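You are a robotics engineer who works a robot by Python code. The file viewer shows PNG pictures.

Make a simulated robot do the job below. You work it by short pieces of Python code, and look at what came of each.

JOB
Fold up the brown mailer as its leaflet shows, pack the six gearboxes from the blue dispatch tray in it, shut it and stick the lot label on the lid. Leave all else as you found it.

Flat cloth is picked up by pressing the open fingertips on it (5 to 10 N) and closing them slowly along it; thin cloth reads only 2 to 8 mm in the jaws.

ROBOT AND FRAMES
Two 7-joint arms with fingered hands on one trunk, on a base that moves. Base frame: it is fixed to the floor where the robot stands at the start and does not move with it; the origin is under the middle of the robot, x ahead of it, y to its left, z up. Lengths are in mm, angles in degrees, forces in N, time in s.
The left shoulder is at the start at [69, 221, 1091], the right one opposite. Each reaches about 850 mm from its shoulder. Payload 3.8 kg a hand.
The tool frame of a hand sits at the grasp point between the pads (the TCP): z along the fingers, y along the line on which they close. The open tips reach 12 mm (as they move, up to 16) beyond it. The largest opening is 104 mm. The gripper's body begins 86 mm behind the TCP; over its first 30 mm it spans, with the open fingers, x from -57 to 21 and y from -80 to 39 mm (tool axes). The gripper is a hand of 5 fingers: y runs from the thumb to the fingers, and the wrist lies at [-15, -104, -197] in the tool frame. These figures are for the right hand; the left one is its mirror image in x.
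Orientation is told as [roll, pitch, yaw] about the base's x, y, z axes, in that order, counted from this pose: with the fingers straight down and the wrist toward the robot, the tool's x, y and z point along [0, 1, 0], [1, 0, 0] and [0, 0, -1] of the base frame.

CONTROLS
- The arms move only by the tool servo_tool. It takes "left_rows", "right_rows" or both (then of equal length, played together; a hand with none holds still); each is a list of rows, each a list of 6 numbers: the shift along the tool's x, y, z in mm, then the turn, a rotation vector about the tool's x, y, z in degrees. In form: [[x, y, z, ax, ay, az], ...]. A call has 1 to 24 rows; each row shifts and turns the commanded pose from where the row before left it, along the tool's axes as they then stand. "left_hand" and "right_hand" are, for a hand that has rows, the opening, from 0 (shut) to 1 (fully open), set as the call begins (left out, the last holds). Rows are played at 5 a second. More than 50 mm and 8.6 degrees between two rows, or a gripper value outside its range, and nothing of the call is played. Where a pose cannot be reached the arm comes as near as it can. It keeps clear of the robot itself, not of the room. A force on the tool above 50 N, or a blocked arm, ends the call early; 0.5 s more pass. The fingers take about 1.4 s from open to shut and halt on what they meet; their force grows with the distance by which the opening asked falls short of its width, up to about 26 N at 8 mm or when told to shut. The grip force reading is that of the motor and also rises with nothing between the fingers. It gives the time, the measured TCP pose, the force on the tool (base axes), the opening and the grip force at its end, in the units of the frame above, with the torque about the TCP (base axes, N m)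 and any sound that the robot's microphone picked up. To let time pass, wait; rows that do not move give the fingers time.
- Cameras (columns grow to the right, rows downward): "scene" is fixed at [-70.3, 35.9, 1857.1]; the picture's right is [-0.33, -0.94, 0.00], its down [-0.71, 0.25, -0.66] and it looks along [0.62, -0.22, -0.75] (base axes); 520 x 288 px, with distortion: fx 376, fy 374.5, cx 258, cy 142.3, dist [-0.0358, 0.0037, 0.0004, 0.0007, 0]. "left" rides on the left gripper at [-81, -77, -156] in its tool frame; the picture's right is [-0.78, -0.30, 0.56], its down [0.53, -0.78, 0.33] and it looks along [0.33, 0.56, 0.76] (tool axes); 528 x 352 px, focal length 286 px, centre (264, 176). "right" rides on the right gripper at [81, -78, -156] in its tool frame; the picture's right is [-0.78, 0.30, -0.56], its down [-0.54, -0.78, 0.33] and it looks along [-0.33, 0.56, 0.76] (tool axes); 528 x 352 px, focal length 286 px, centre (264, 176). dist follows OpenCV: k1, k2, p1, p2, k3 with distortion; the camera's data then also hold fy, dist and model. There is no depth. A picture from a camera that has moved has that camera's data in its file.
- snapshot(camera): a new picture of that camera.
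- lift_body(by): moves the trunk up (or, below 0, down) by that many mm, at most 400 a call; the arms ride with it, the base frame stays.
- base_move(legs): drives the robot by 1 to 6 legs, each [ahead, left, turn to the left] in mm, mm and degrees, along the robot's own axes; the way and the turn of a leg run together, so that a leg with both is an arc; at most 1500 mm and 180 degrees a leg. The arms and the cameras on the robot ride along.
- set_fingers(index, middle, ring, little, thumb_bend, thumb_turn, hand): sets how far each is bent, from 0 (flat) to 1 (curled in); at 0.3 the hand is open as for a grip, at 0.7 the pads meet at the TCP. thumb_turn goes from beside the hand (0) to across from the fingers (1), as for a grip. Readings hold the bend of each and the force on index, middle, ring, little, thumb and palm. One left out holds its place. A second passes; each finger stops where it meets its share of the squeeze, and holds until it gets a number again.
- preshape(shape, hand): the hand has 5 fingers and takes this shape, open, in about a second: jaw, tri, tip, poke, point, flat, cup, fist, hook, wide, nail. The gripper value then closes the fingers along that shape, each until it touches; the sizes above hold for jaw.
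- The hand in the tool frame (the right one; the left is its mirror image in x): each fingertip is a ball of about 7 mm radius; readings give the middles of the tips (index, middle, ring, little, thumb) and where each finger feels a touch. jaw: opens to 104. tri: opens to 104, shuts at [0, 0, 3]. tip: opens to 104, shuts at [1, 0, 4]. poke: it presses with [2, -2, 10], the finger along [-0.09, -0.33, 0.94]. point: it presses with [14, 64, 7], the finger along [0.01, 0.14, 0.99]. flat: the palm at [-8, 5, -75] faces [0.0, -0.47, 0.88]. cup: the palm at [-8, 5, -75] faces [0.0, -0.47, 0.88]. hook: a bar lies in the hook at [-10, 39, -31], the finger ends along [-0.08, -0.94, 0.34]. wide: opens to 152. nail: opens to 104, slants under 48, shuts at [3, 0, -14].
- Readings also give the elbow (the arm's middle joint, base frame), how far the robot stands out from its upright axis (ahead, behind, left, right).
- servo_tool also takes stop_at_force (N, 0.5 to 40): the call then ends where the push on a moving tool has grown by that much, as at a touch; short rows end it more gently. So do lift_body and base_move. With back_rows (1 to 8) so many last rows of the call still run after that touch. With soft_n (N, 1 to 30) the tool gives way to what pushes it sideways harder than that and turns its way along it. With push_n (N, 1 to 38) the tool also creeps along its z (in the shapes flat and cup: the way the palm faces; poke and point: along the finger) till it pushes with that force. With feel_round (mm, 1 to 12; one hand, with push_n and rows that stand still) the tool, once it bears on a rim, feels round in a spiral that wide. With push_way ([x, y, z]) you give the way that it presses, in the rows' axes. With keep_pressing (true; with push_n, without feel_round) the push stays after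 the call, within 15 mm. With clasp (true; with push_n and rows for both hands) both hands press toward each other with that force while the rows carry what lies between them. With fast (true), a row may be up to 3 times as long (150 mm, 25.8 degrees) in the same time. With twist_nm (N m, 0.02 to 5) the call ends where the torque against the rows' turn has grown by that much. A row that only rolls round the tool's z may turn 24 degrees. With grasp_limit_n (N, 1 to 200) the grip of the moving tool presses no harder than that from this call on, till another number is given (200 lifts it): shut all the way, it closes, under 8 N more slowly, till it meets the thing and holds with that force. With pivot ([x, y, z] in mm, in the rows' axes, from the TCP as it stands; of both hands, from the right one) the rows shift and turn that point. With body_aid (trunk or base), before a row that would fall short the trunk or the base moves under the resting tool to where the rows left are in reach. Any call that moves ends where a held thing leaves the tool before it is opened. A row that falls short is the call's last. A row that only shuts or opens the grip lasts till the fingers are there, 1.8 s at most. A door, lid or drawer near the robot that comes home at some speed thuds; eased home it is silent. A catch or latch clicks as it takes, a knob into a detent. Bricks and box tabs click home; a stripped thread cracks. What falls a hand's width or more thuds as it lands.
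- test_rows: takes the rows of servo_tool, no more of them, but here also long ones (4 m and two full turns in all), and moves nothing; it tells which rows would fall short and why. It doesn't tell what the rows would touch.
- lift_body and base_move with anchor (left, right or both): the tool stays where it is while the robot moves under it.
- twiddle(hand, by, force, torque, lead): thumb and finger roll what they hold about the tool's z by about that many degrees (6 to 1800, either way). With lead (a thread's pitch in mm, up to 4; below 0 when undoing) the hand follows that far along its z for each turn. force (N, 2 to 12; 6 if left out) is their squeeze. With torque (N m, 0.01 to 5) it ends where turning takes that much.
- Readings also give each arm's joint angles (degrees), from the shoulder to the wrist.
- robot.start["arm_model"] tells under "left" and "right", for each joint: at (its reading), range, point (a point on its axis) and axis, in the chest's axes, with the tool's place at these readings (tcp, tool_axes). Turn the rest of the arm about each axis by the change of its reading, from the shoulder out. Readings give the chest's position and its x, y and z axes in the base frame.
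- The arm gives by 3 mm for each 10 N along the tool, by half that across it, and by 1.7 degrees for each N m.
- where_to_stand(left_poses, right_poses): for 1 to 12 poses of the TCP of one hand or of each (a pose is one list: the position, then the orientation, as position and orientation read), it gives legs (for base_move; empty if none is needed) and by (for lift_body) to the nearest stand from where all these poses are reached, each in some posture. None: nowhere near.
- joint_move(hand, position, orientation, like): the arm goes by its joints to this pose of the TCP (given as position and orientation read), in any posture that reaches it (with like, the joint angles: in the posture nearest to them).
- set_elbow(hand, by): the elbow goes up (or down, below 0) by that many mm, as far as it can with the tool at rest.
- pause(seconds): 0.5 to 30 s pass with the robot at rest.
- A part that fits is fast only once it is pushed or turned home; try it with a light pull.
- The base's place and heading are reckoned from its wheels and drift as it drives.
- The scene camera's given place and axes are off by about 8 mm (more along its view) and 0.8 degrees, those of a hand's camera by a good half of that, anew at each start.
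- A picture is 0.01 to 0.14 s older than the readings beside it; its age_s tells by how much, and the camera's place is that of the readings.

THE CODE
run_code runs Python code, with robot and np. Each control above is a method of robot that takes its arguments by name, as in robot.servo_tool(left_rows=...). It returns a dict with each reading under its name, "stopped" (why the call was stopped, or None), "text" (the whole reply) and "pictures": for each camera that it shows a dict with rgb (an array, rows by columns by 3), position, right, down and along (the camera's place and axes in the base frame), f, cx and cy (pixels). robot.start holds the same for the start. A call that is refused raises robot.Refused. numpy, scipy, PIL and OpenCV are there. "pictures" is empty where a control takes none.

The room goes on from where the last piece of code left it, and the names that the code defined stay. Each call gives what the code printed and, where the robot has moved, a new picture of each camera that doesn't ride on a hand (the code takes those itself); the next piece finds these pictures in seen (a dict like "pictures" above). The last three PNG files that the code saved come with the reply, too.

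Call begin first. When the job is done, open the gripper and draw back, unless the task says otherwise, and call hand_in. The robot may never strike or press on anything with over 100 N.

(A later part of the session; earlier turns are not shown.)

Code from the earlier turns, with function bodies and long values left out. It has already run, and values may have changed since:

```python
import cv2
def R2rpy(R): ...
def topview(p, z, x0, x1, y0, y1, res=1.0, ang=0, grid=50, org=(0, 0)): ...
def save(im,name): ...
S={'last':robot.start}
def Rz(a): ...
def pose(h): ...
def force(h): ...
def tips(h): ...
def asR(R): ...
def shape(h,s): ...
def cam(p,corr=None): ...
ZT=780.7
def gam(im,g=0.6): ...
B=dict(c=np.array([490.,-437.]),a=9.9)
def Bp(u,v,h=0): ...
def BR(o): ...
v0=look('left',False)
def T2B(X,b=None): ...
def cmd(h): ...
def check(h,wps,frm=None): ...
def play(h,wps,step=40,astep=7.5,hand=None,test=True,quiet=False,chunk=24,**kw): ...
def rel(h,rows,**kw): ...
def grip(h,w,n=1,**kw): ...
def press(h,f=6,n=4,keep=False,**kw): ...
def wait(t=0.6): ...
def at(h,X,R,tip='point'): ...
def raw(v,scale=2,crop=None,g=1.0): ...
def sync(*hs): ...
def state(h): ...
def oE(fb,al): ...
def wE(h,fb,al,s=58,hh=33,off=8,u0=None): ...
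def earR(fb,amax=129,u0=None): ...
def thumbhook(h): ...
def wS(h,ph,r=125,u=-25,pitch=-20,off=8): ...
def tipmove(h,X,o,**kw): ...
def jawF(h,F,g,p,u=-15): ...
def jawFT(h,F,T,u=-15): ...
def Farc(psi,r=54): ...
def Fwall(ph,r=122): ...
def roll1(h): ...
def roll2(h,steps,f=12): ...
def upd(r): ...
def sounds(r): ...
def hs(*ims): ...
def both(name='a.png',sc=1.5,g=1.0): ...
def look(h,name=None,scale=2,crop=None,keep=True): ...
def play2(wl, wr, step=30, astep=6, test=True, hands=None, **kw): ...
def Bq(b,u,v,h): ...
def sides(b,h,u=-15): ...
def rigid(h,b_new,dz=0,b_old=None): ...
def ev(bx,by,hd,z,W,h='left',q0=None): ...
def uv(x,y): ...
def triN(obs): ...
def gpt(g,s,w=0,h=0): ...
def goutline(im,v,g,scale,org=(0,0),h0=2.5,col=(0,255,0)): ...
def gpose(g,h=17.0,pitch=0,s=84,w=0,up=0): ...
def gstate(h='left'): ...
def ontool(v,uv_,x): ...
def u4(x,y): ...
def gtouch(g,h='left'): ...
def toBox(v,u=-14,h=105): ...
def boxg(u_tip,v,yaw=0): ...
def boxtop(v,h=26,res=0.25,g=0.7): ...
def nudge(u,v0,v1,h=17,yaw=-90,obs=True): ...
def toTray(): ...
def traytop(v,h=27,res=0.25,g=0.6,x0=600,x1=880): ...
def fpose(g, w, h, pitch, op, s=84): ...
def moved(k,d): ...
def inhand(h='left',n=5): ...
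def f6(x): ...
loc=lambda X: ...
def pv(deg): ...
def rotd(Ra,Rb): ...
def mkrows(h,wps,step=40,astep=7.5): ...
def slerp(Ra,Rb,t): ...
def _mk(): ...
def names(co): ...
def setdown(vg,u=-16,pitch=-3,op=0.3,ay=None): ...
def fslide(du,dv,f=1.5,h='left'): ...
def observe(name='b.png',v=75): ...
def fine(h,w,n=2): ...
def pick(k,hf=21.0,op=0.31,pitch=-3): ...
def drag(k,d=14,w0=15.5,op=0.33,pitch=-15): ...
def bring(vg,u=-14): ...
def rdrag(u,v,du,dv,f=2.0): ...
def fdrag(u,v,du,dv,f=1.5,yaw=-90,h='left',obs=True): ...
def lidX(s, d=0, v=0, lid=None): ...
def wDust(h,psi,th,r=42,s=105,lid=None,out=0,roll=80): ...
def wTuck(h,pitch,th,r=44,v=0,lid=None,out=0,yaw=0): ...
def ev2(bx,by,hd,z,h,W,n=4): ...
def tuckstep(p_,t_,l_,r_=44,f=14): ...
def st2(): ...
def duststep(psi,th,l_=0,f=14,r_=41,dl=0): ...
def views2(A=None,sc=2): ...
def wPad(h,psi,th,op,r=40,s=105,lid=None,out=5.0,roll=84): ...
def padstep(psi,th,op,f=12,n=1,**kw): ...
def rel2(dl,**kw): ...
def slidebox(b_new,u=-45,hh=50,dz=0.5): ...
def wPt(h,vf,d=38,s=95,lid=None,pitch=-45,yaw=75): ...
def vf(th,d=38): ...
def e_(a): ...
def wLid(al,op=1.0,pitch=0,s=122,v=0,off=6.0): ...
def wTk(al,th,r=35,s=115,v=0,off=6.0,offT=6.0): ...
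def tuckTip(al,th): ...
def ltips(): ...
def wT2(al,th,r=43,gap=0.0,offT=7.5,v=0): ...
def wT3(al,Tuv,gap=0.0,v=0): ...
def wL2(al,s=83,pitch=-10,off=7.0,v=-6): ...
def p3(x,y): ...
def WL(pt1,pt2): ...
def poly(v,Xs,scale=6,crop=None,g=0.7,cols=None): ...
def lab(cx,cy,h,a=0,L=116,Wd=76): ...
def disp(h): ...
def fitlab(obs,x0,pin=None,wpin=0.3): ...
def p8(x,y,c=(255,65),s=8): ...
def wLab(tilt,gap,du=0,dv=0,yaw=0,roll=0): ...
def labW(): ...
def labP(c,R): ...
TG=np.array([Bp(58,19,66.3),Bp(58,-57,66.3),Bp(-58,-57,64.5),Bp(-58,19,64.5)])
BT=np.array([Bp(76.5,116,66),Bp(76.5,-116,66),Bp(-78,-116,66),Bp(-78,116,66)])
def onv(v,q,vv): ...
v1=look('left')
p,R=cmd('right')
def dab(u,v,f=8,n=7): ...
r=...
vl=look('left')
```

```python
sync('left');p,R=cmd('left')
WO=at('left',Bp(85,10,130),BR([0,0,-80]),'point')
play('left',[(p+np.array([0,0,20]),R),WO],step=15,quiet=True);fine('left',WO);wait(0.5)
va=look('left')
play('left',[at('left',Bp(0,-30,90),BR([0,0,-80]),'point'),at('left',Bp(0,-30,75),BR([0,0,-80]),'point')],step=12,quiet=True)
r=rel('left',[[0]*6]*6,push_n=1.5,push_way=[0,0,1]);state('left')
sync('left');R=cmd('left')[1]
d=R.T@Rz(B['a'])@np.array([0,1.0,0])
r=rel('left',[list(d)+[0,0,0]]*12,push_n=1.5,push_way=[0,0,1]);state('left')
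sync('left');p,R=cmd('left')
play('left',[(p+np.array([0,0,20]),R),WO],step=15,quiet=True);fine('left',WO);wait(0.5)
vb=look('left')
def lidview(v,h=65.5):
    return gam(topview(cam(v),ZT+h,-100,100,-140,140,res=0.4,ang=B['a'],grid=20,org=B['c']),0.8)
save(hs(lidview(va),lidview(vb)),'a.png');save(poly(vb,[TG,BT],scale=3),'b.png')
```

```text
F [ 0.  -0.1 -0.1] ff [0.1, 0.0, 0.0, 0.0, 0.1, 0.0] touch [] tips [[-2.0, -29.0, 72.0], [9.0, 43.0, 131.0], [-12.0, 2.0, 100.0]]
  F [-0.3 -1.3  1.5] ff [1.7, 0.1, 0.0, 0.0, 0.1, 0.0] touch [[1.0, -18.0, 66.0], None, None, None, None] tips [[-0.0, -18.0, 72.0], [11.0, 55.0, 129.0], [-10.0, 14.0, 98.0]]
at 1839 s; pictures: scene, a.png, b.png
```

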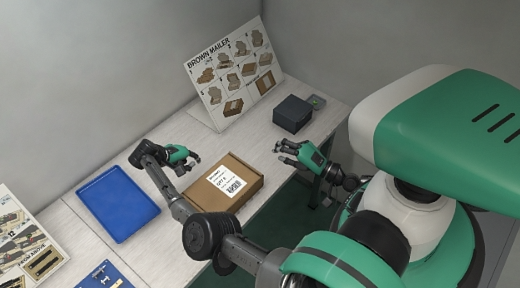

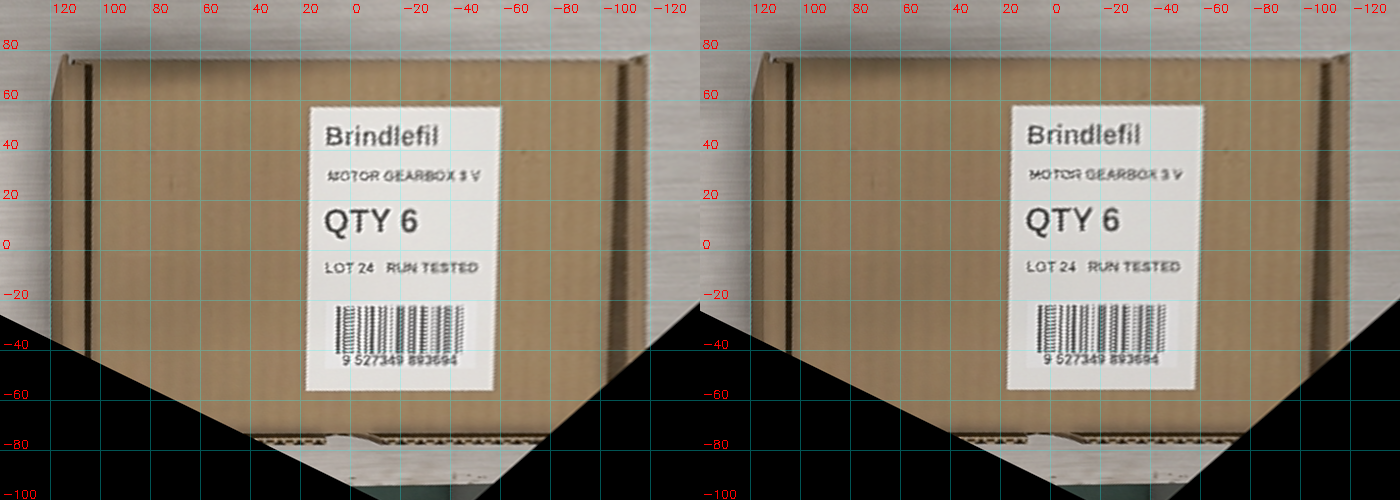

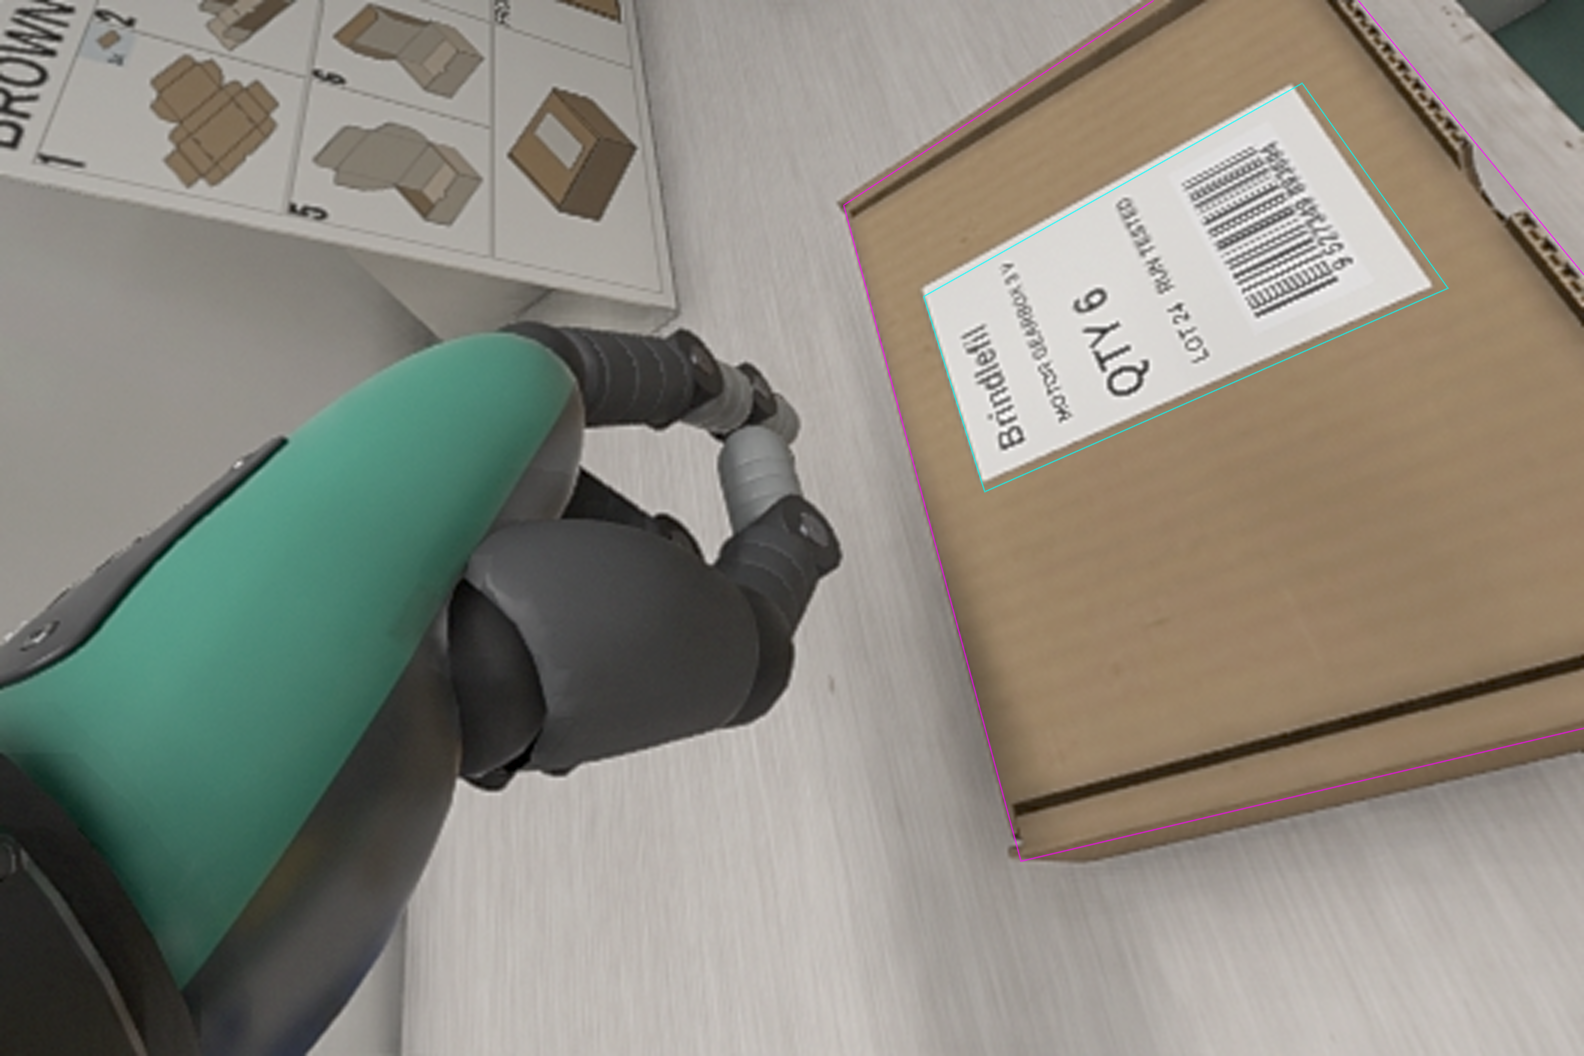

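```python
sync()
W=[(Bp(20,130,220),BR([0,0,-45])),(Bp(-90,170,260),BR([0,-10,-10]))]
print(check('left',W))
r=play('left',W,step=25,quiet=True);shape('left','jaw');r=grip('left',1.0,n=2)
shape('right','jaw');r=grip('right',1.0,n=2,grasp_limit_n=200);sync()
print(T2B(pose('right')[0]).round(0),np.round(R2rpy(pose('right')[1])))
W=[(Bp(-130,-200,200),BR([0,-40,35]))]
print(check('right',W))
r=play('right',W,step=20,quiet=True);wait(2)
vl=look('left');vr=look('right');vs=look('scene')
save(hs(raw(vl,1.5,g=0.8),raw(vr,1.5,g=0.8)),'a.png')
s0=np.asarray(robot.start['pictures']['scene']['rgb'])
save(np.vstack([cv2.resize(s0.astype(np.uint8),None,fx=3,fy=3,interpolation=cv2.INTER_CUBIC),raw(vs,3)]),'b.png')
print(S['last']['stops so far'])
```

```text
(True, 'every row is in reach\nleft fingertips at the last pose, as now bent (base frame): [[511.0, 35.0, 1051.0], [430.0, 28.0, 1096.0], [422.0, 41.0, 1101.0], [416.0, 51.0, 1104.0], [479.0, 17.0, 1072.0]]')
[-123. -141.  180.] [ -0. -60.  10.]
(True, 'every row is in reach\nright fingertips at the last pose, as now bent (base frame): [[620.0, -267.0, 1017.0], [637.0, -273.0, 1017.0], [652.0, -281.0, 1020.0], [660.0, -301.0, 1033.0], [590.0, -352.0, 943.0]]')
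2, the hardest at 55 N
at 1854 s; pictures: scene, a.png, b.png
```

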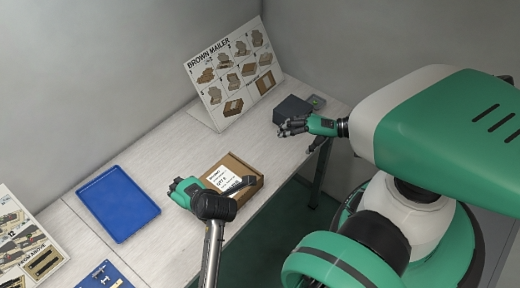

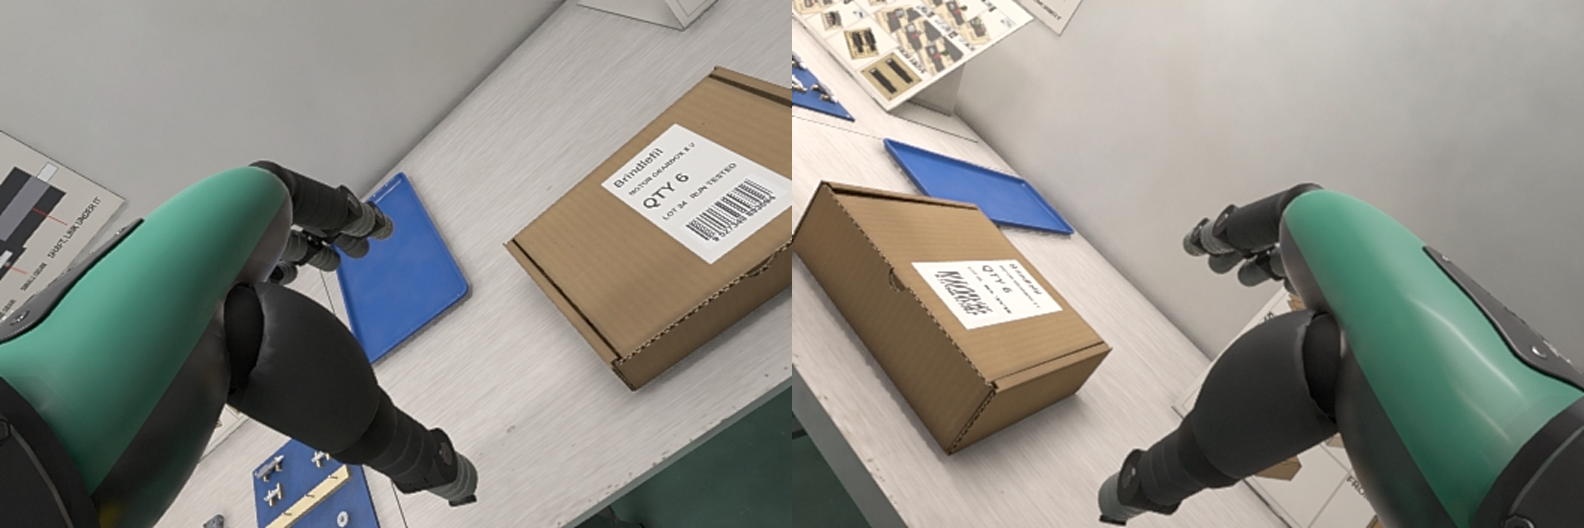

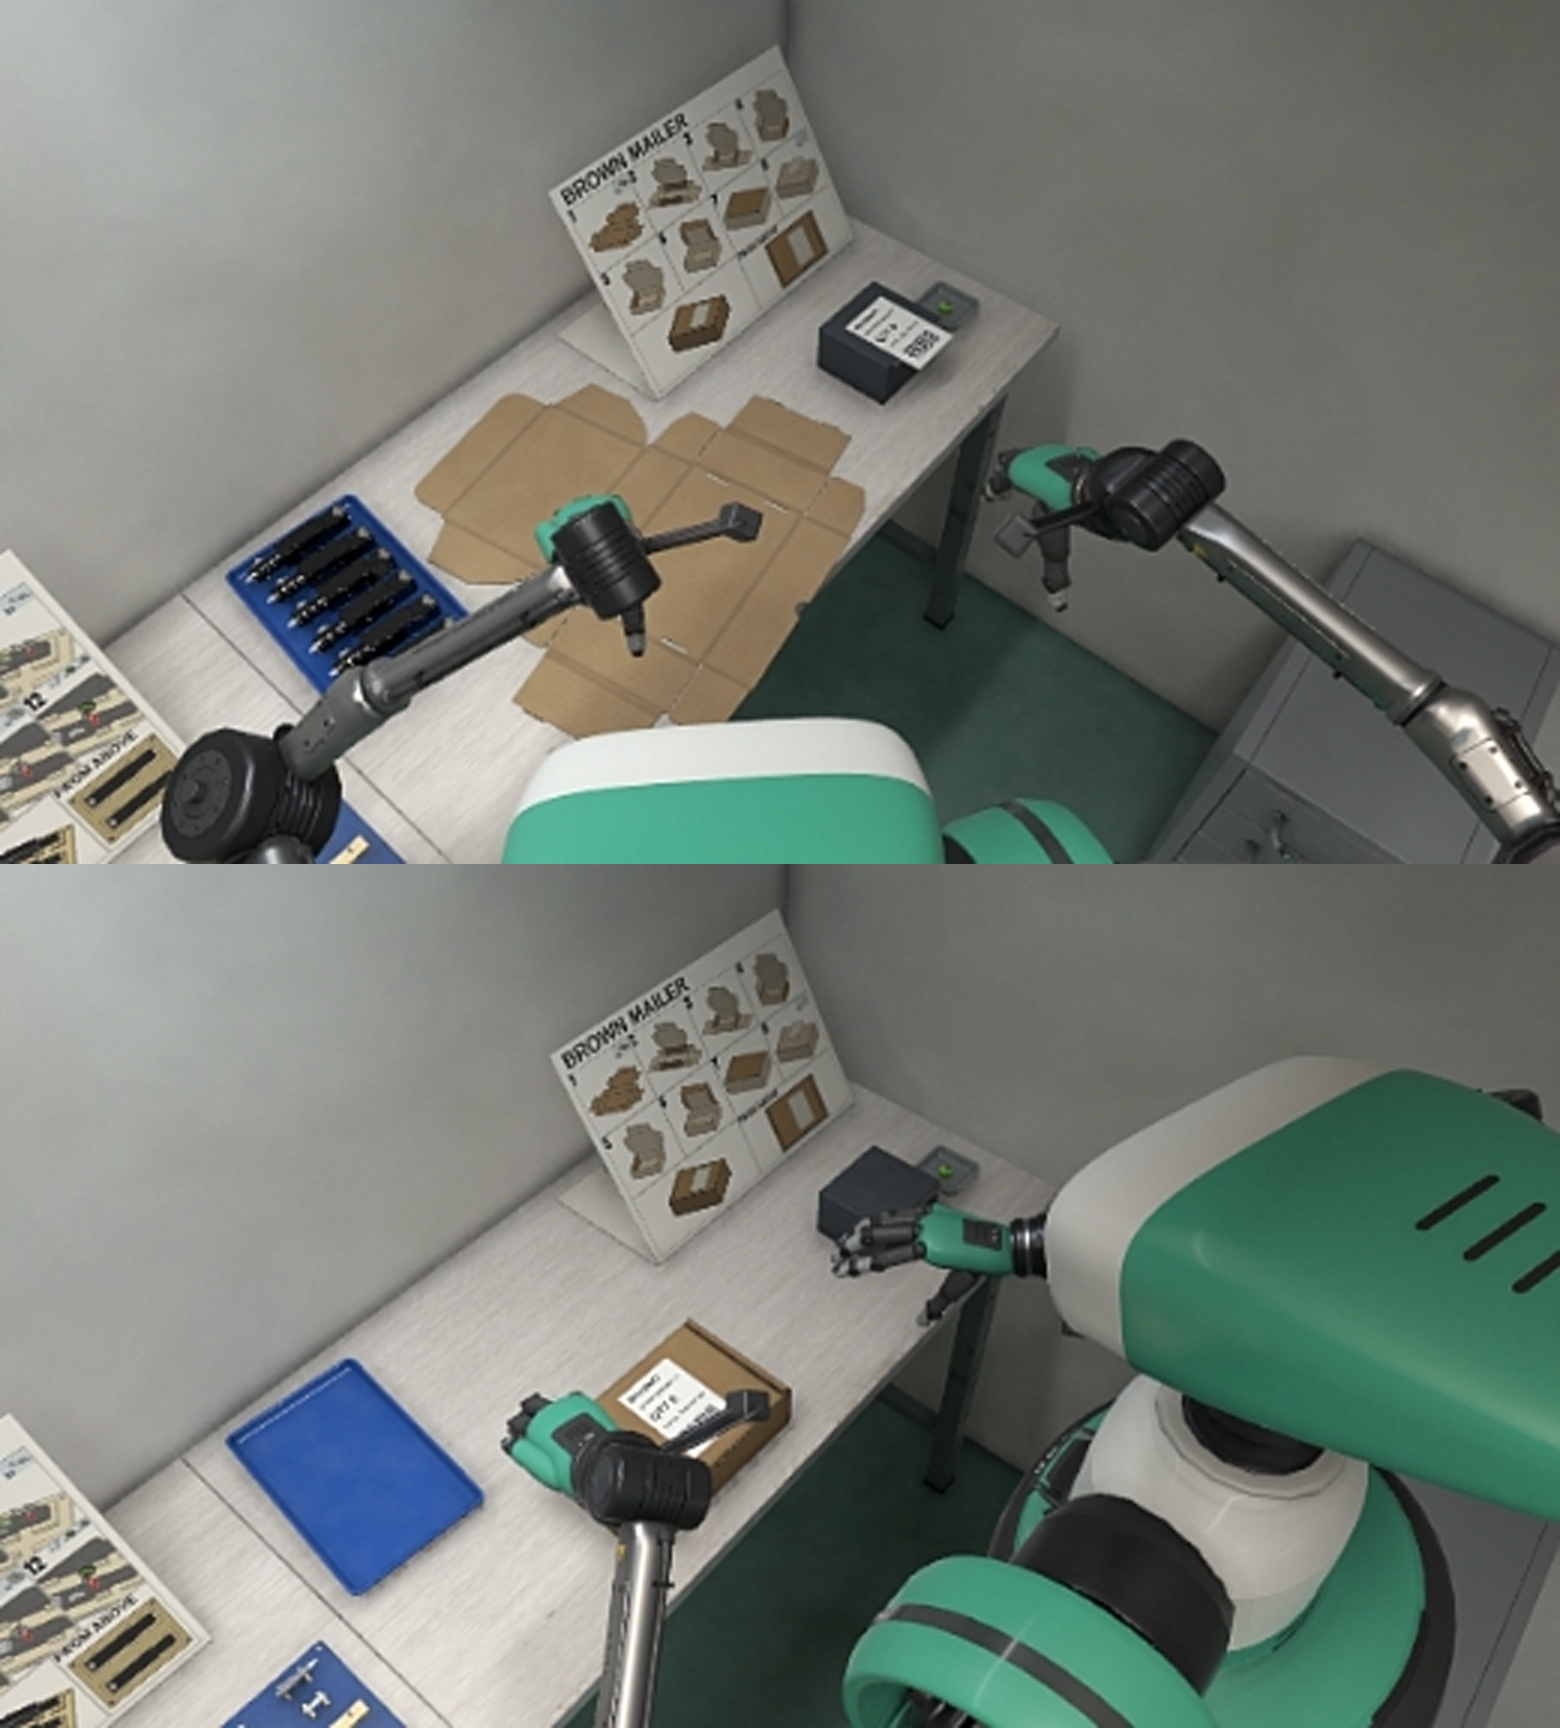

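```python
WLf=[(Bp(-130,260,290),BR([0,-15,-10]))];WRf=[(Bp(-150,-260,270),BR([0,-30,35]))]
print(check('left',WLf)[0],check('right',WRf)[0])
play('left',WLf,step=25,quiet=True);play('right',WRf,step=25,quiet=True)
v0=look('right');r=wait(15);print(sounds(r),force('left'),force('right'),r['left_width'],r['right_width'])
vr=look('right');vs=look('scene')
save(hs(raw(v0,3,crop=(0,60,264,330),g=0.8),raw(vr,3,crop=(0,60,264,330),g=0.8)),'a.png');save(raw(vs,6,crop=(130,110,300,260)),'b.png')
```

```text
False True
NOT MOVED left hand would fall short: row 1 (row 1: joint 4 at its end (1 is at the shoulder); short by 24.0 mm and 1.0 degrees; the last pose is in reach with the trunk moved by 50.0 mm; with body_aid the robot looks for a place from which the rows are in reach)
left fingertips at the last pose, as now bent (base frame): [[426.0, 97.0, 1083.0], [420.0, 113.0, 1082.0], [414.0, 128.0, 1087.0], [399.0, 138.0, 1103.0], [317.0, 61.0, 1054.0]]
Traceback (most recent call last):
  File "code248", line 3, in <module>
    play('left',WLf,step=25,quiet=True);play('right',WRf,step=25,quiet=True)
    ~~~~^^^^^^^^^^^^^^^^^^^^^^^^^^^^^^^
  File "code32", line 26, in play
    if not ok: print('NOT MOVED',t);raise RuntimeError('short')
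                                    ^^^^^^^^^^^^^^^^^^^^^^^^^^^
RuntimeError: short
at 1857 s; pictures: scene
```

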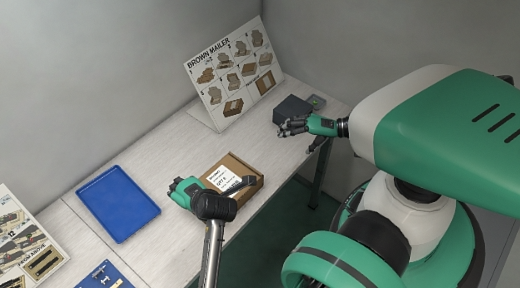

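```python
WLf=[(Bp(-70,300,260),BR([0,-15,-10]))]
print(check('left',WLf)[0],check('right',WRf)[0])
play('left',WLf,step=25,quiet=True);play('right',WRf,step=25,quiet=True);wait(1)
v0=look('right');r=wait(15);print(sounds(r),force('left'),force('right'),r['left_width'],r['right_width'])
vr=look('right');vs=look('scene')
save(hs(raw(v0,3,crop=(0,60,264,330),g=0.8),raw(vr,3,crop=(0,60,264,330),g=0.8)),'a.png');save(raw(vs,6,crop=(130,110,300,260)),'b.png')
```

```text
True True
[] [-0.2  0.3 -0.4] [-0.8 -0.8  0.2] 97.5 99.2
at 1885 s; pictures: scene, a.png, b.png
```

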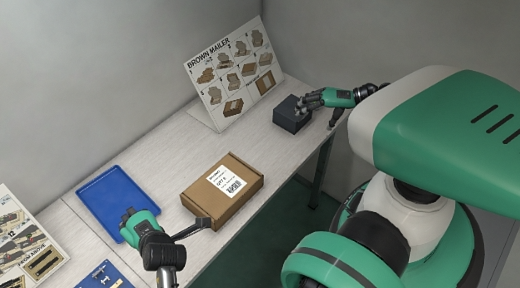

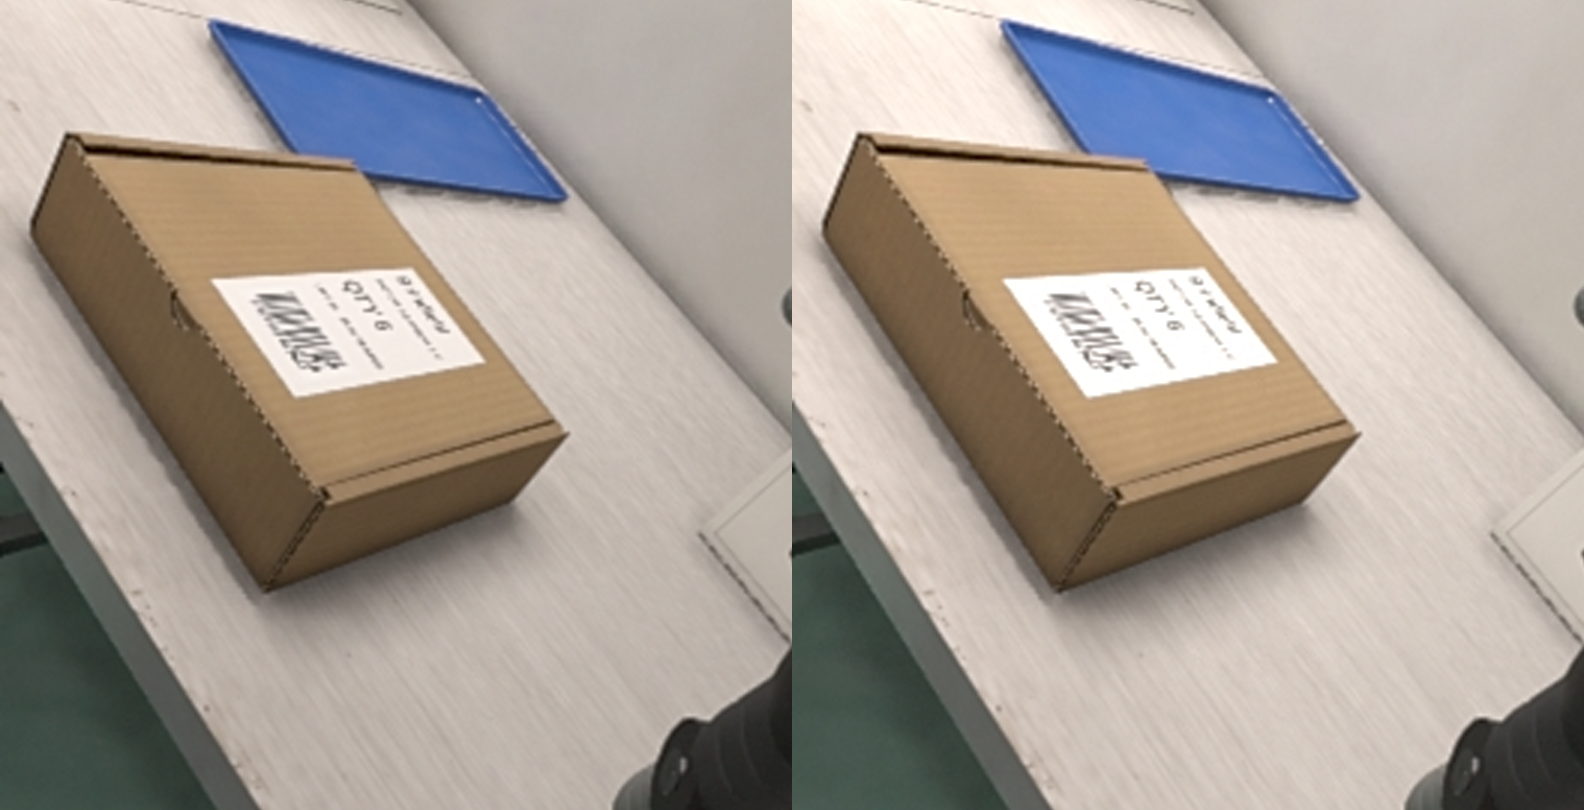

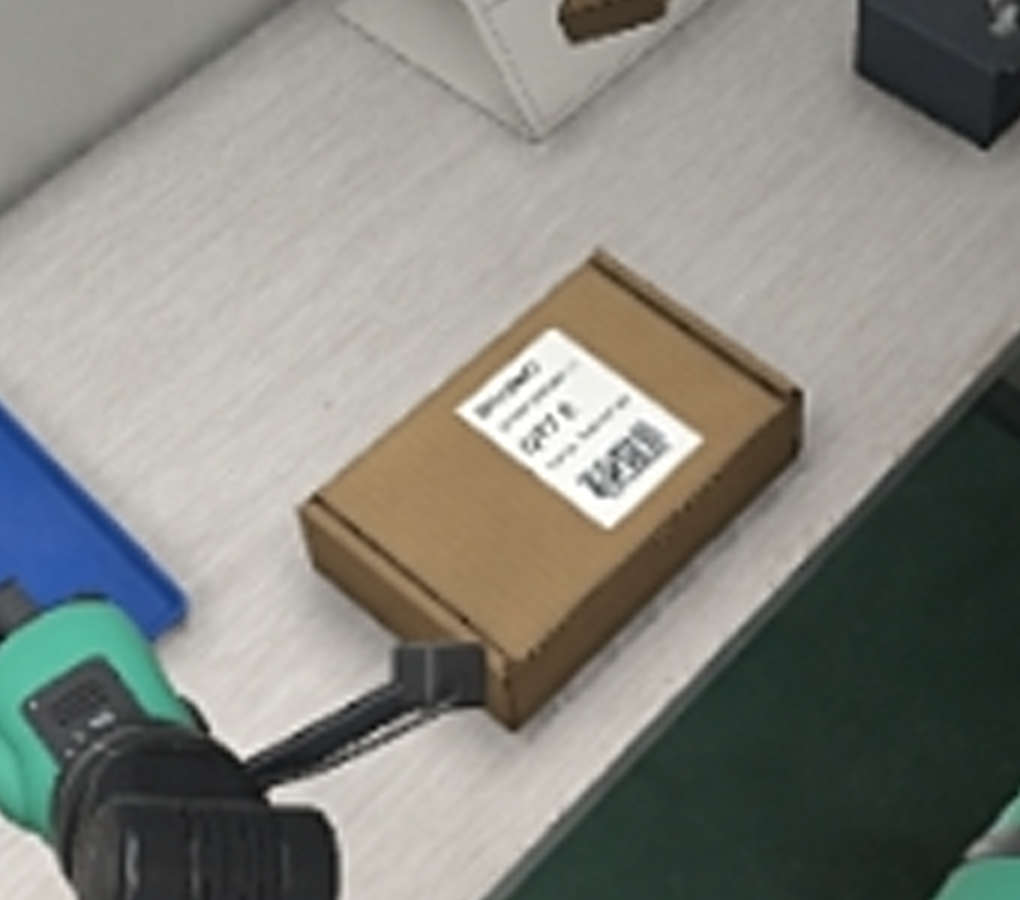

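Request:
hand_in()

```text
Handed in.
```

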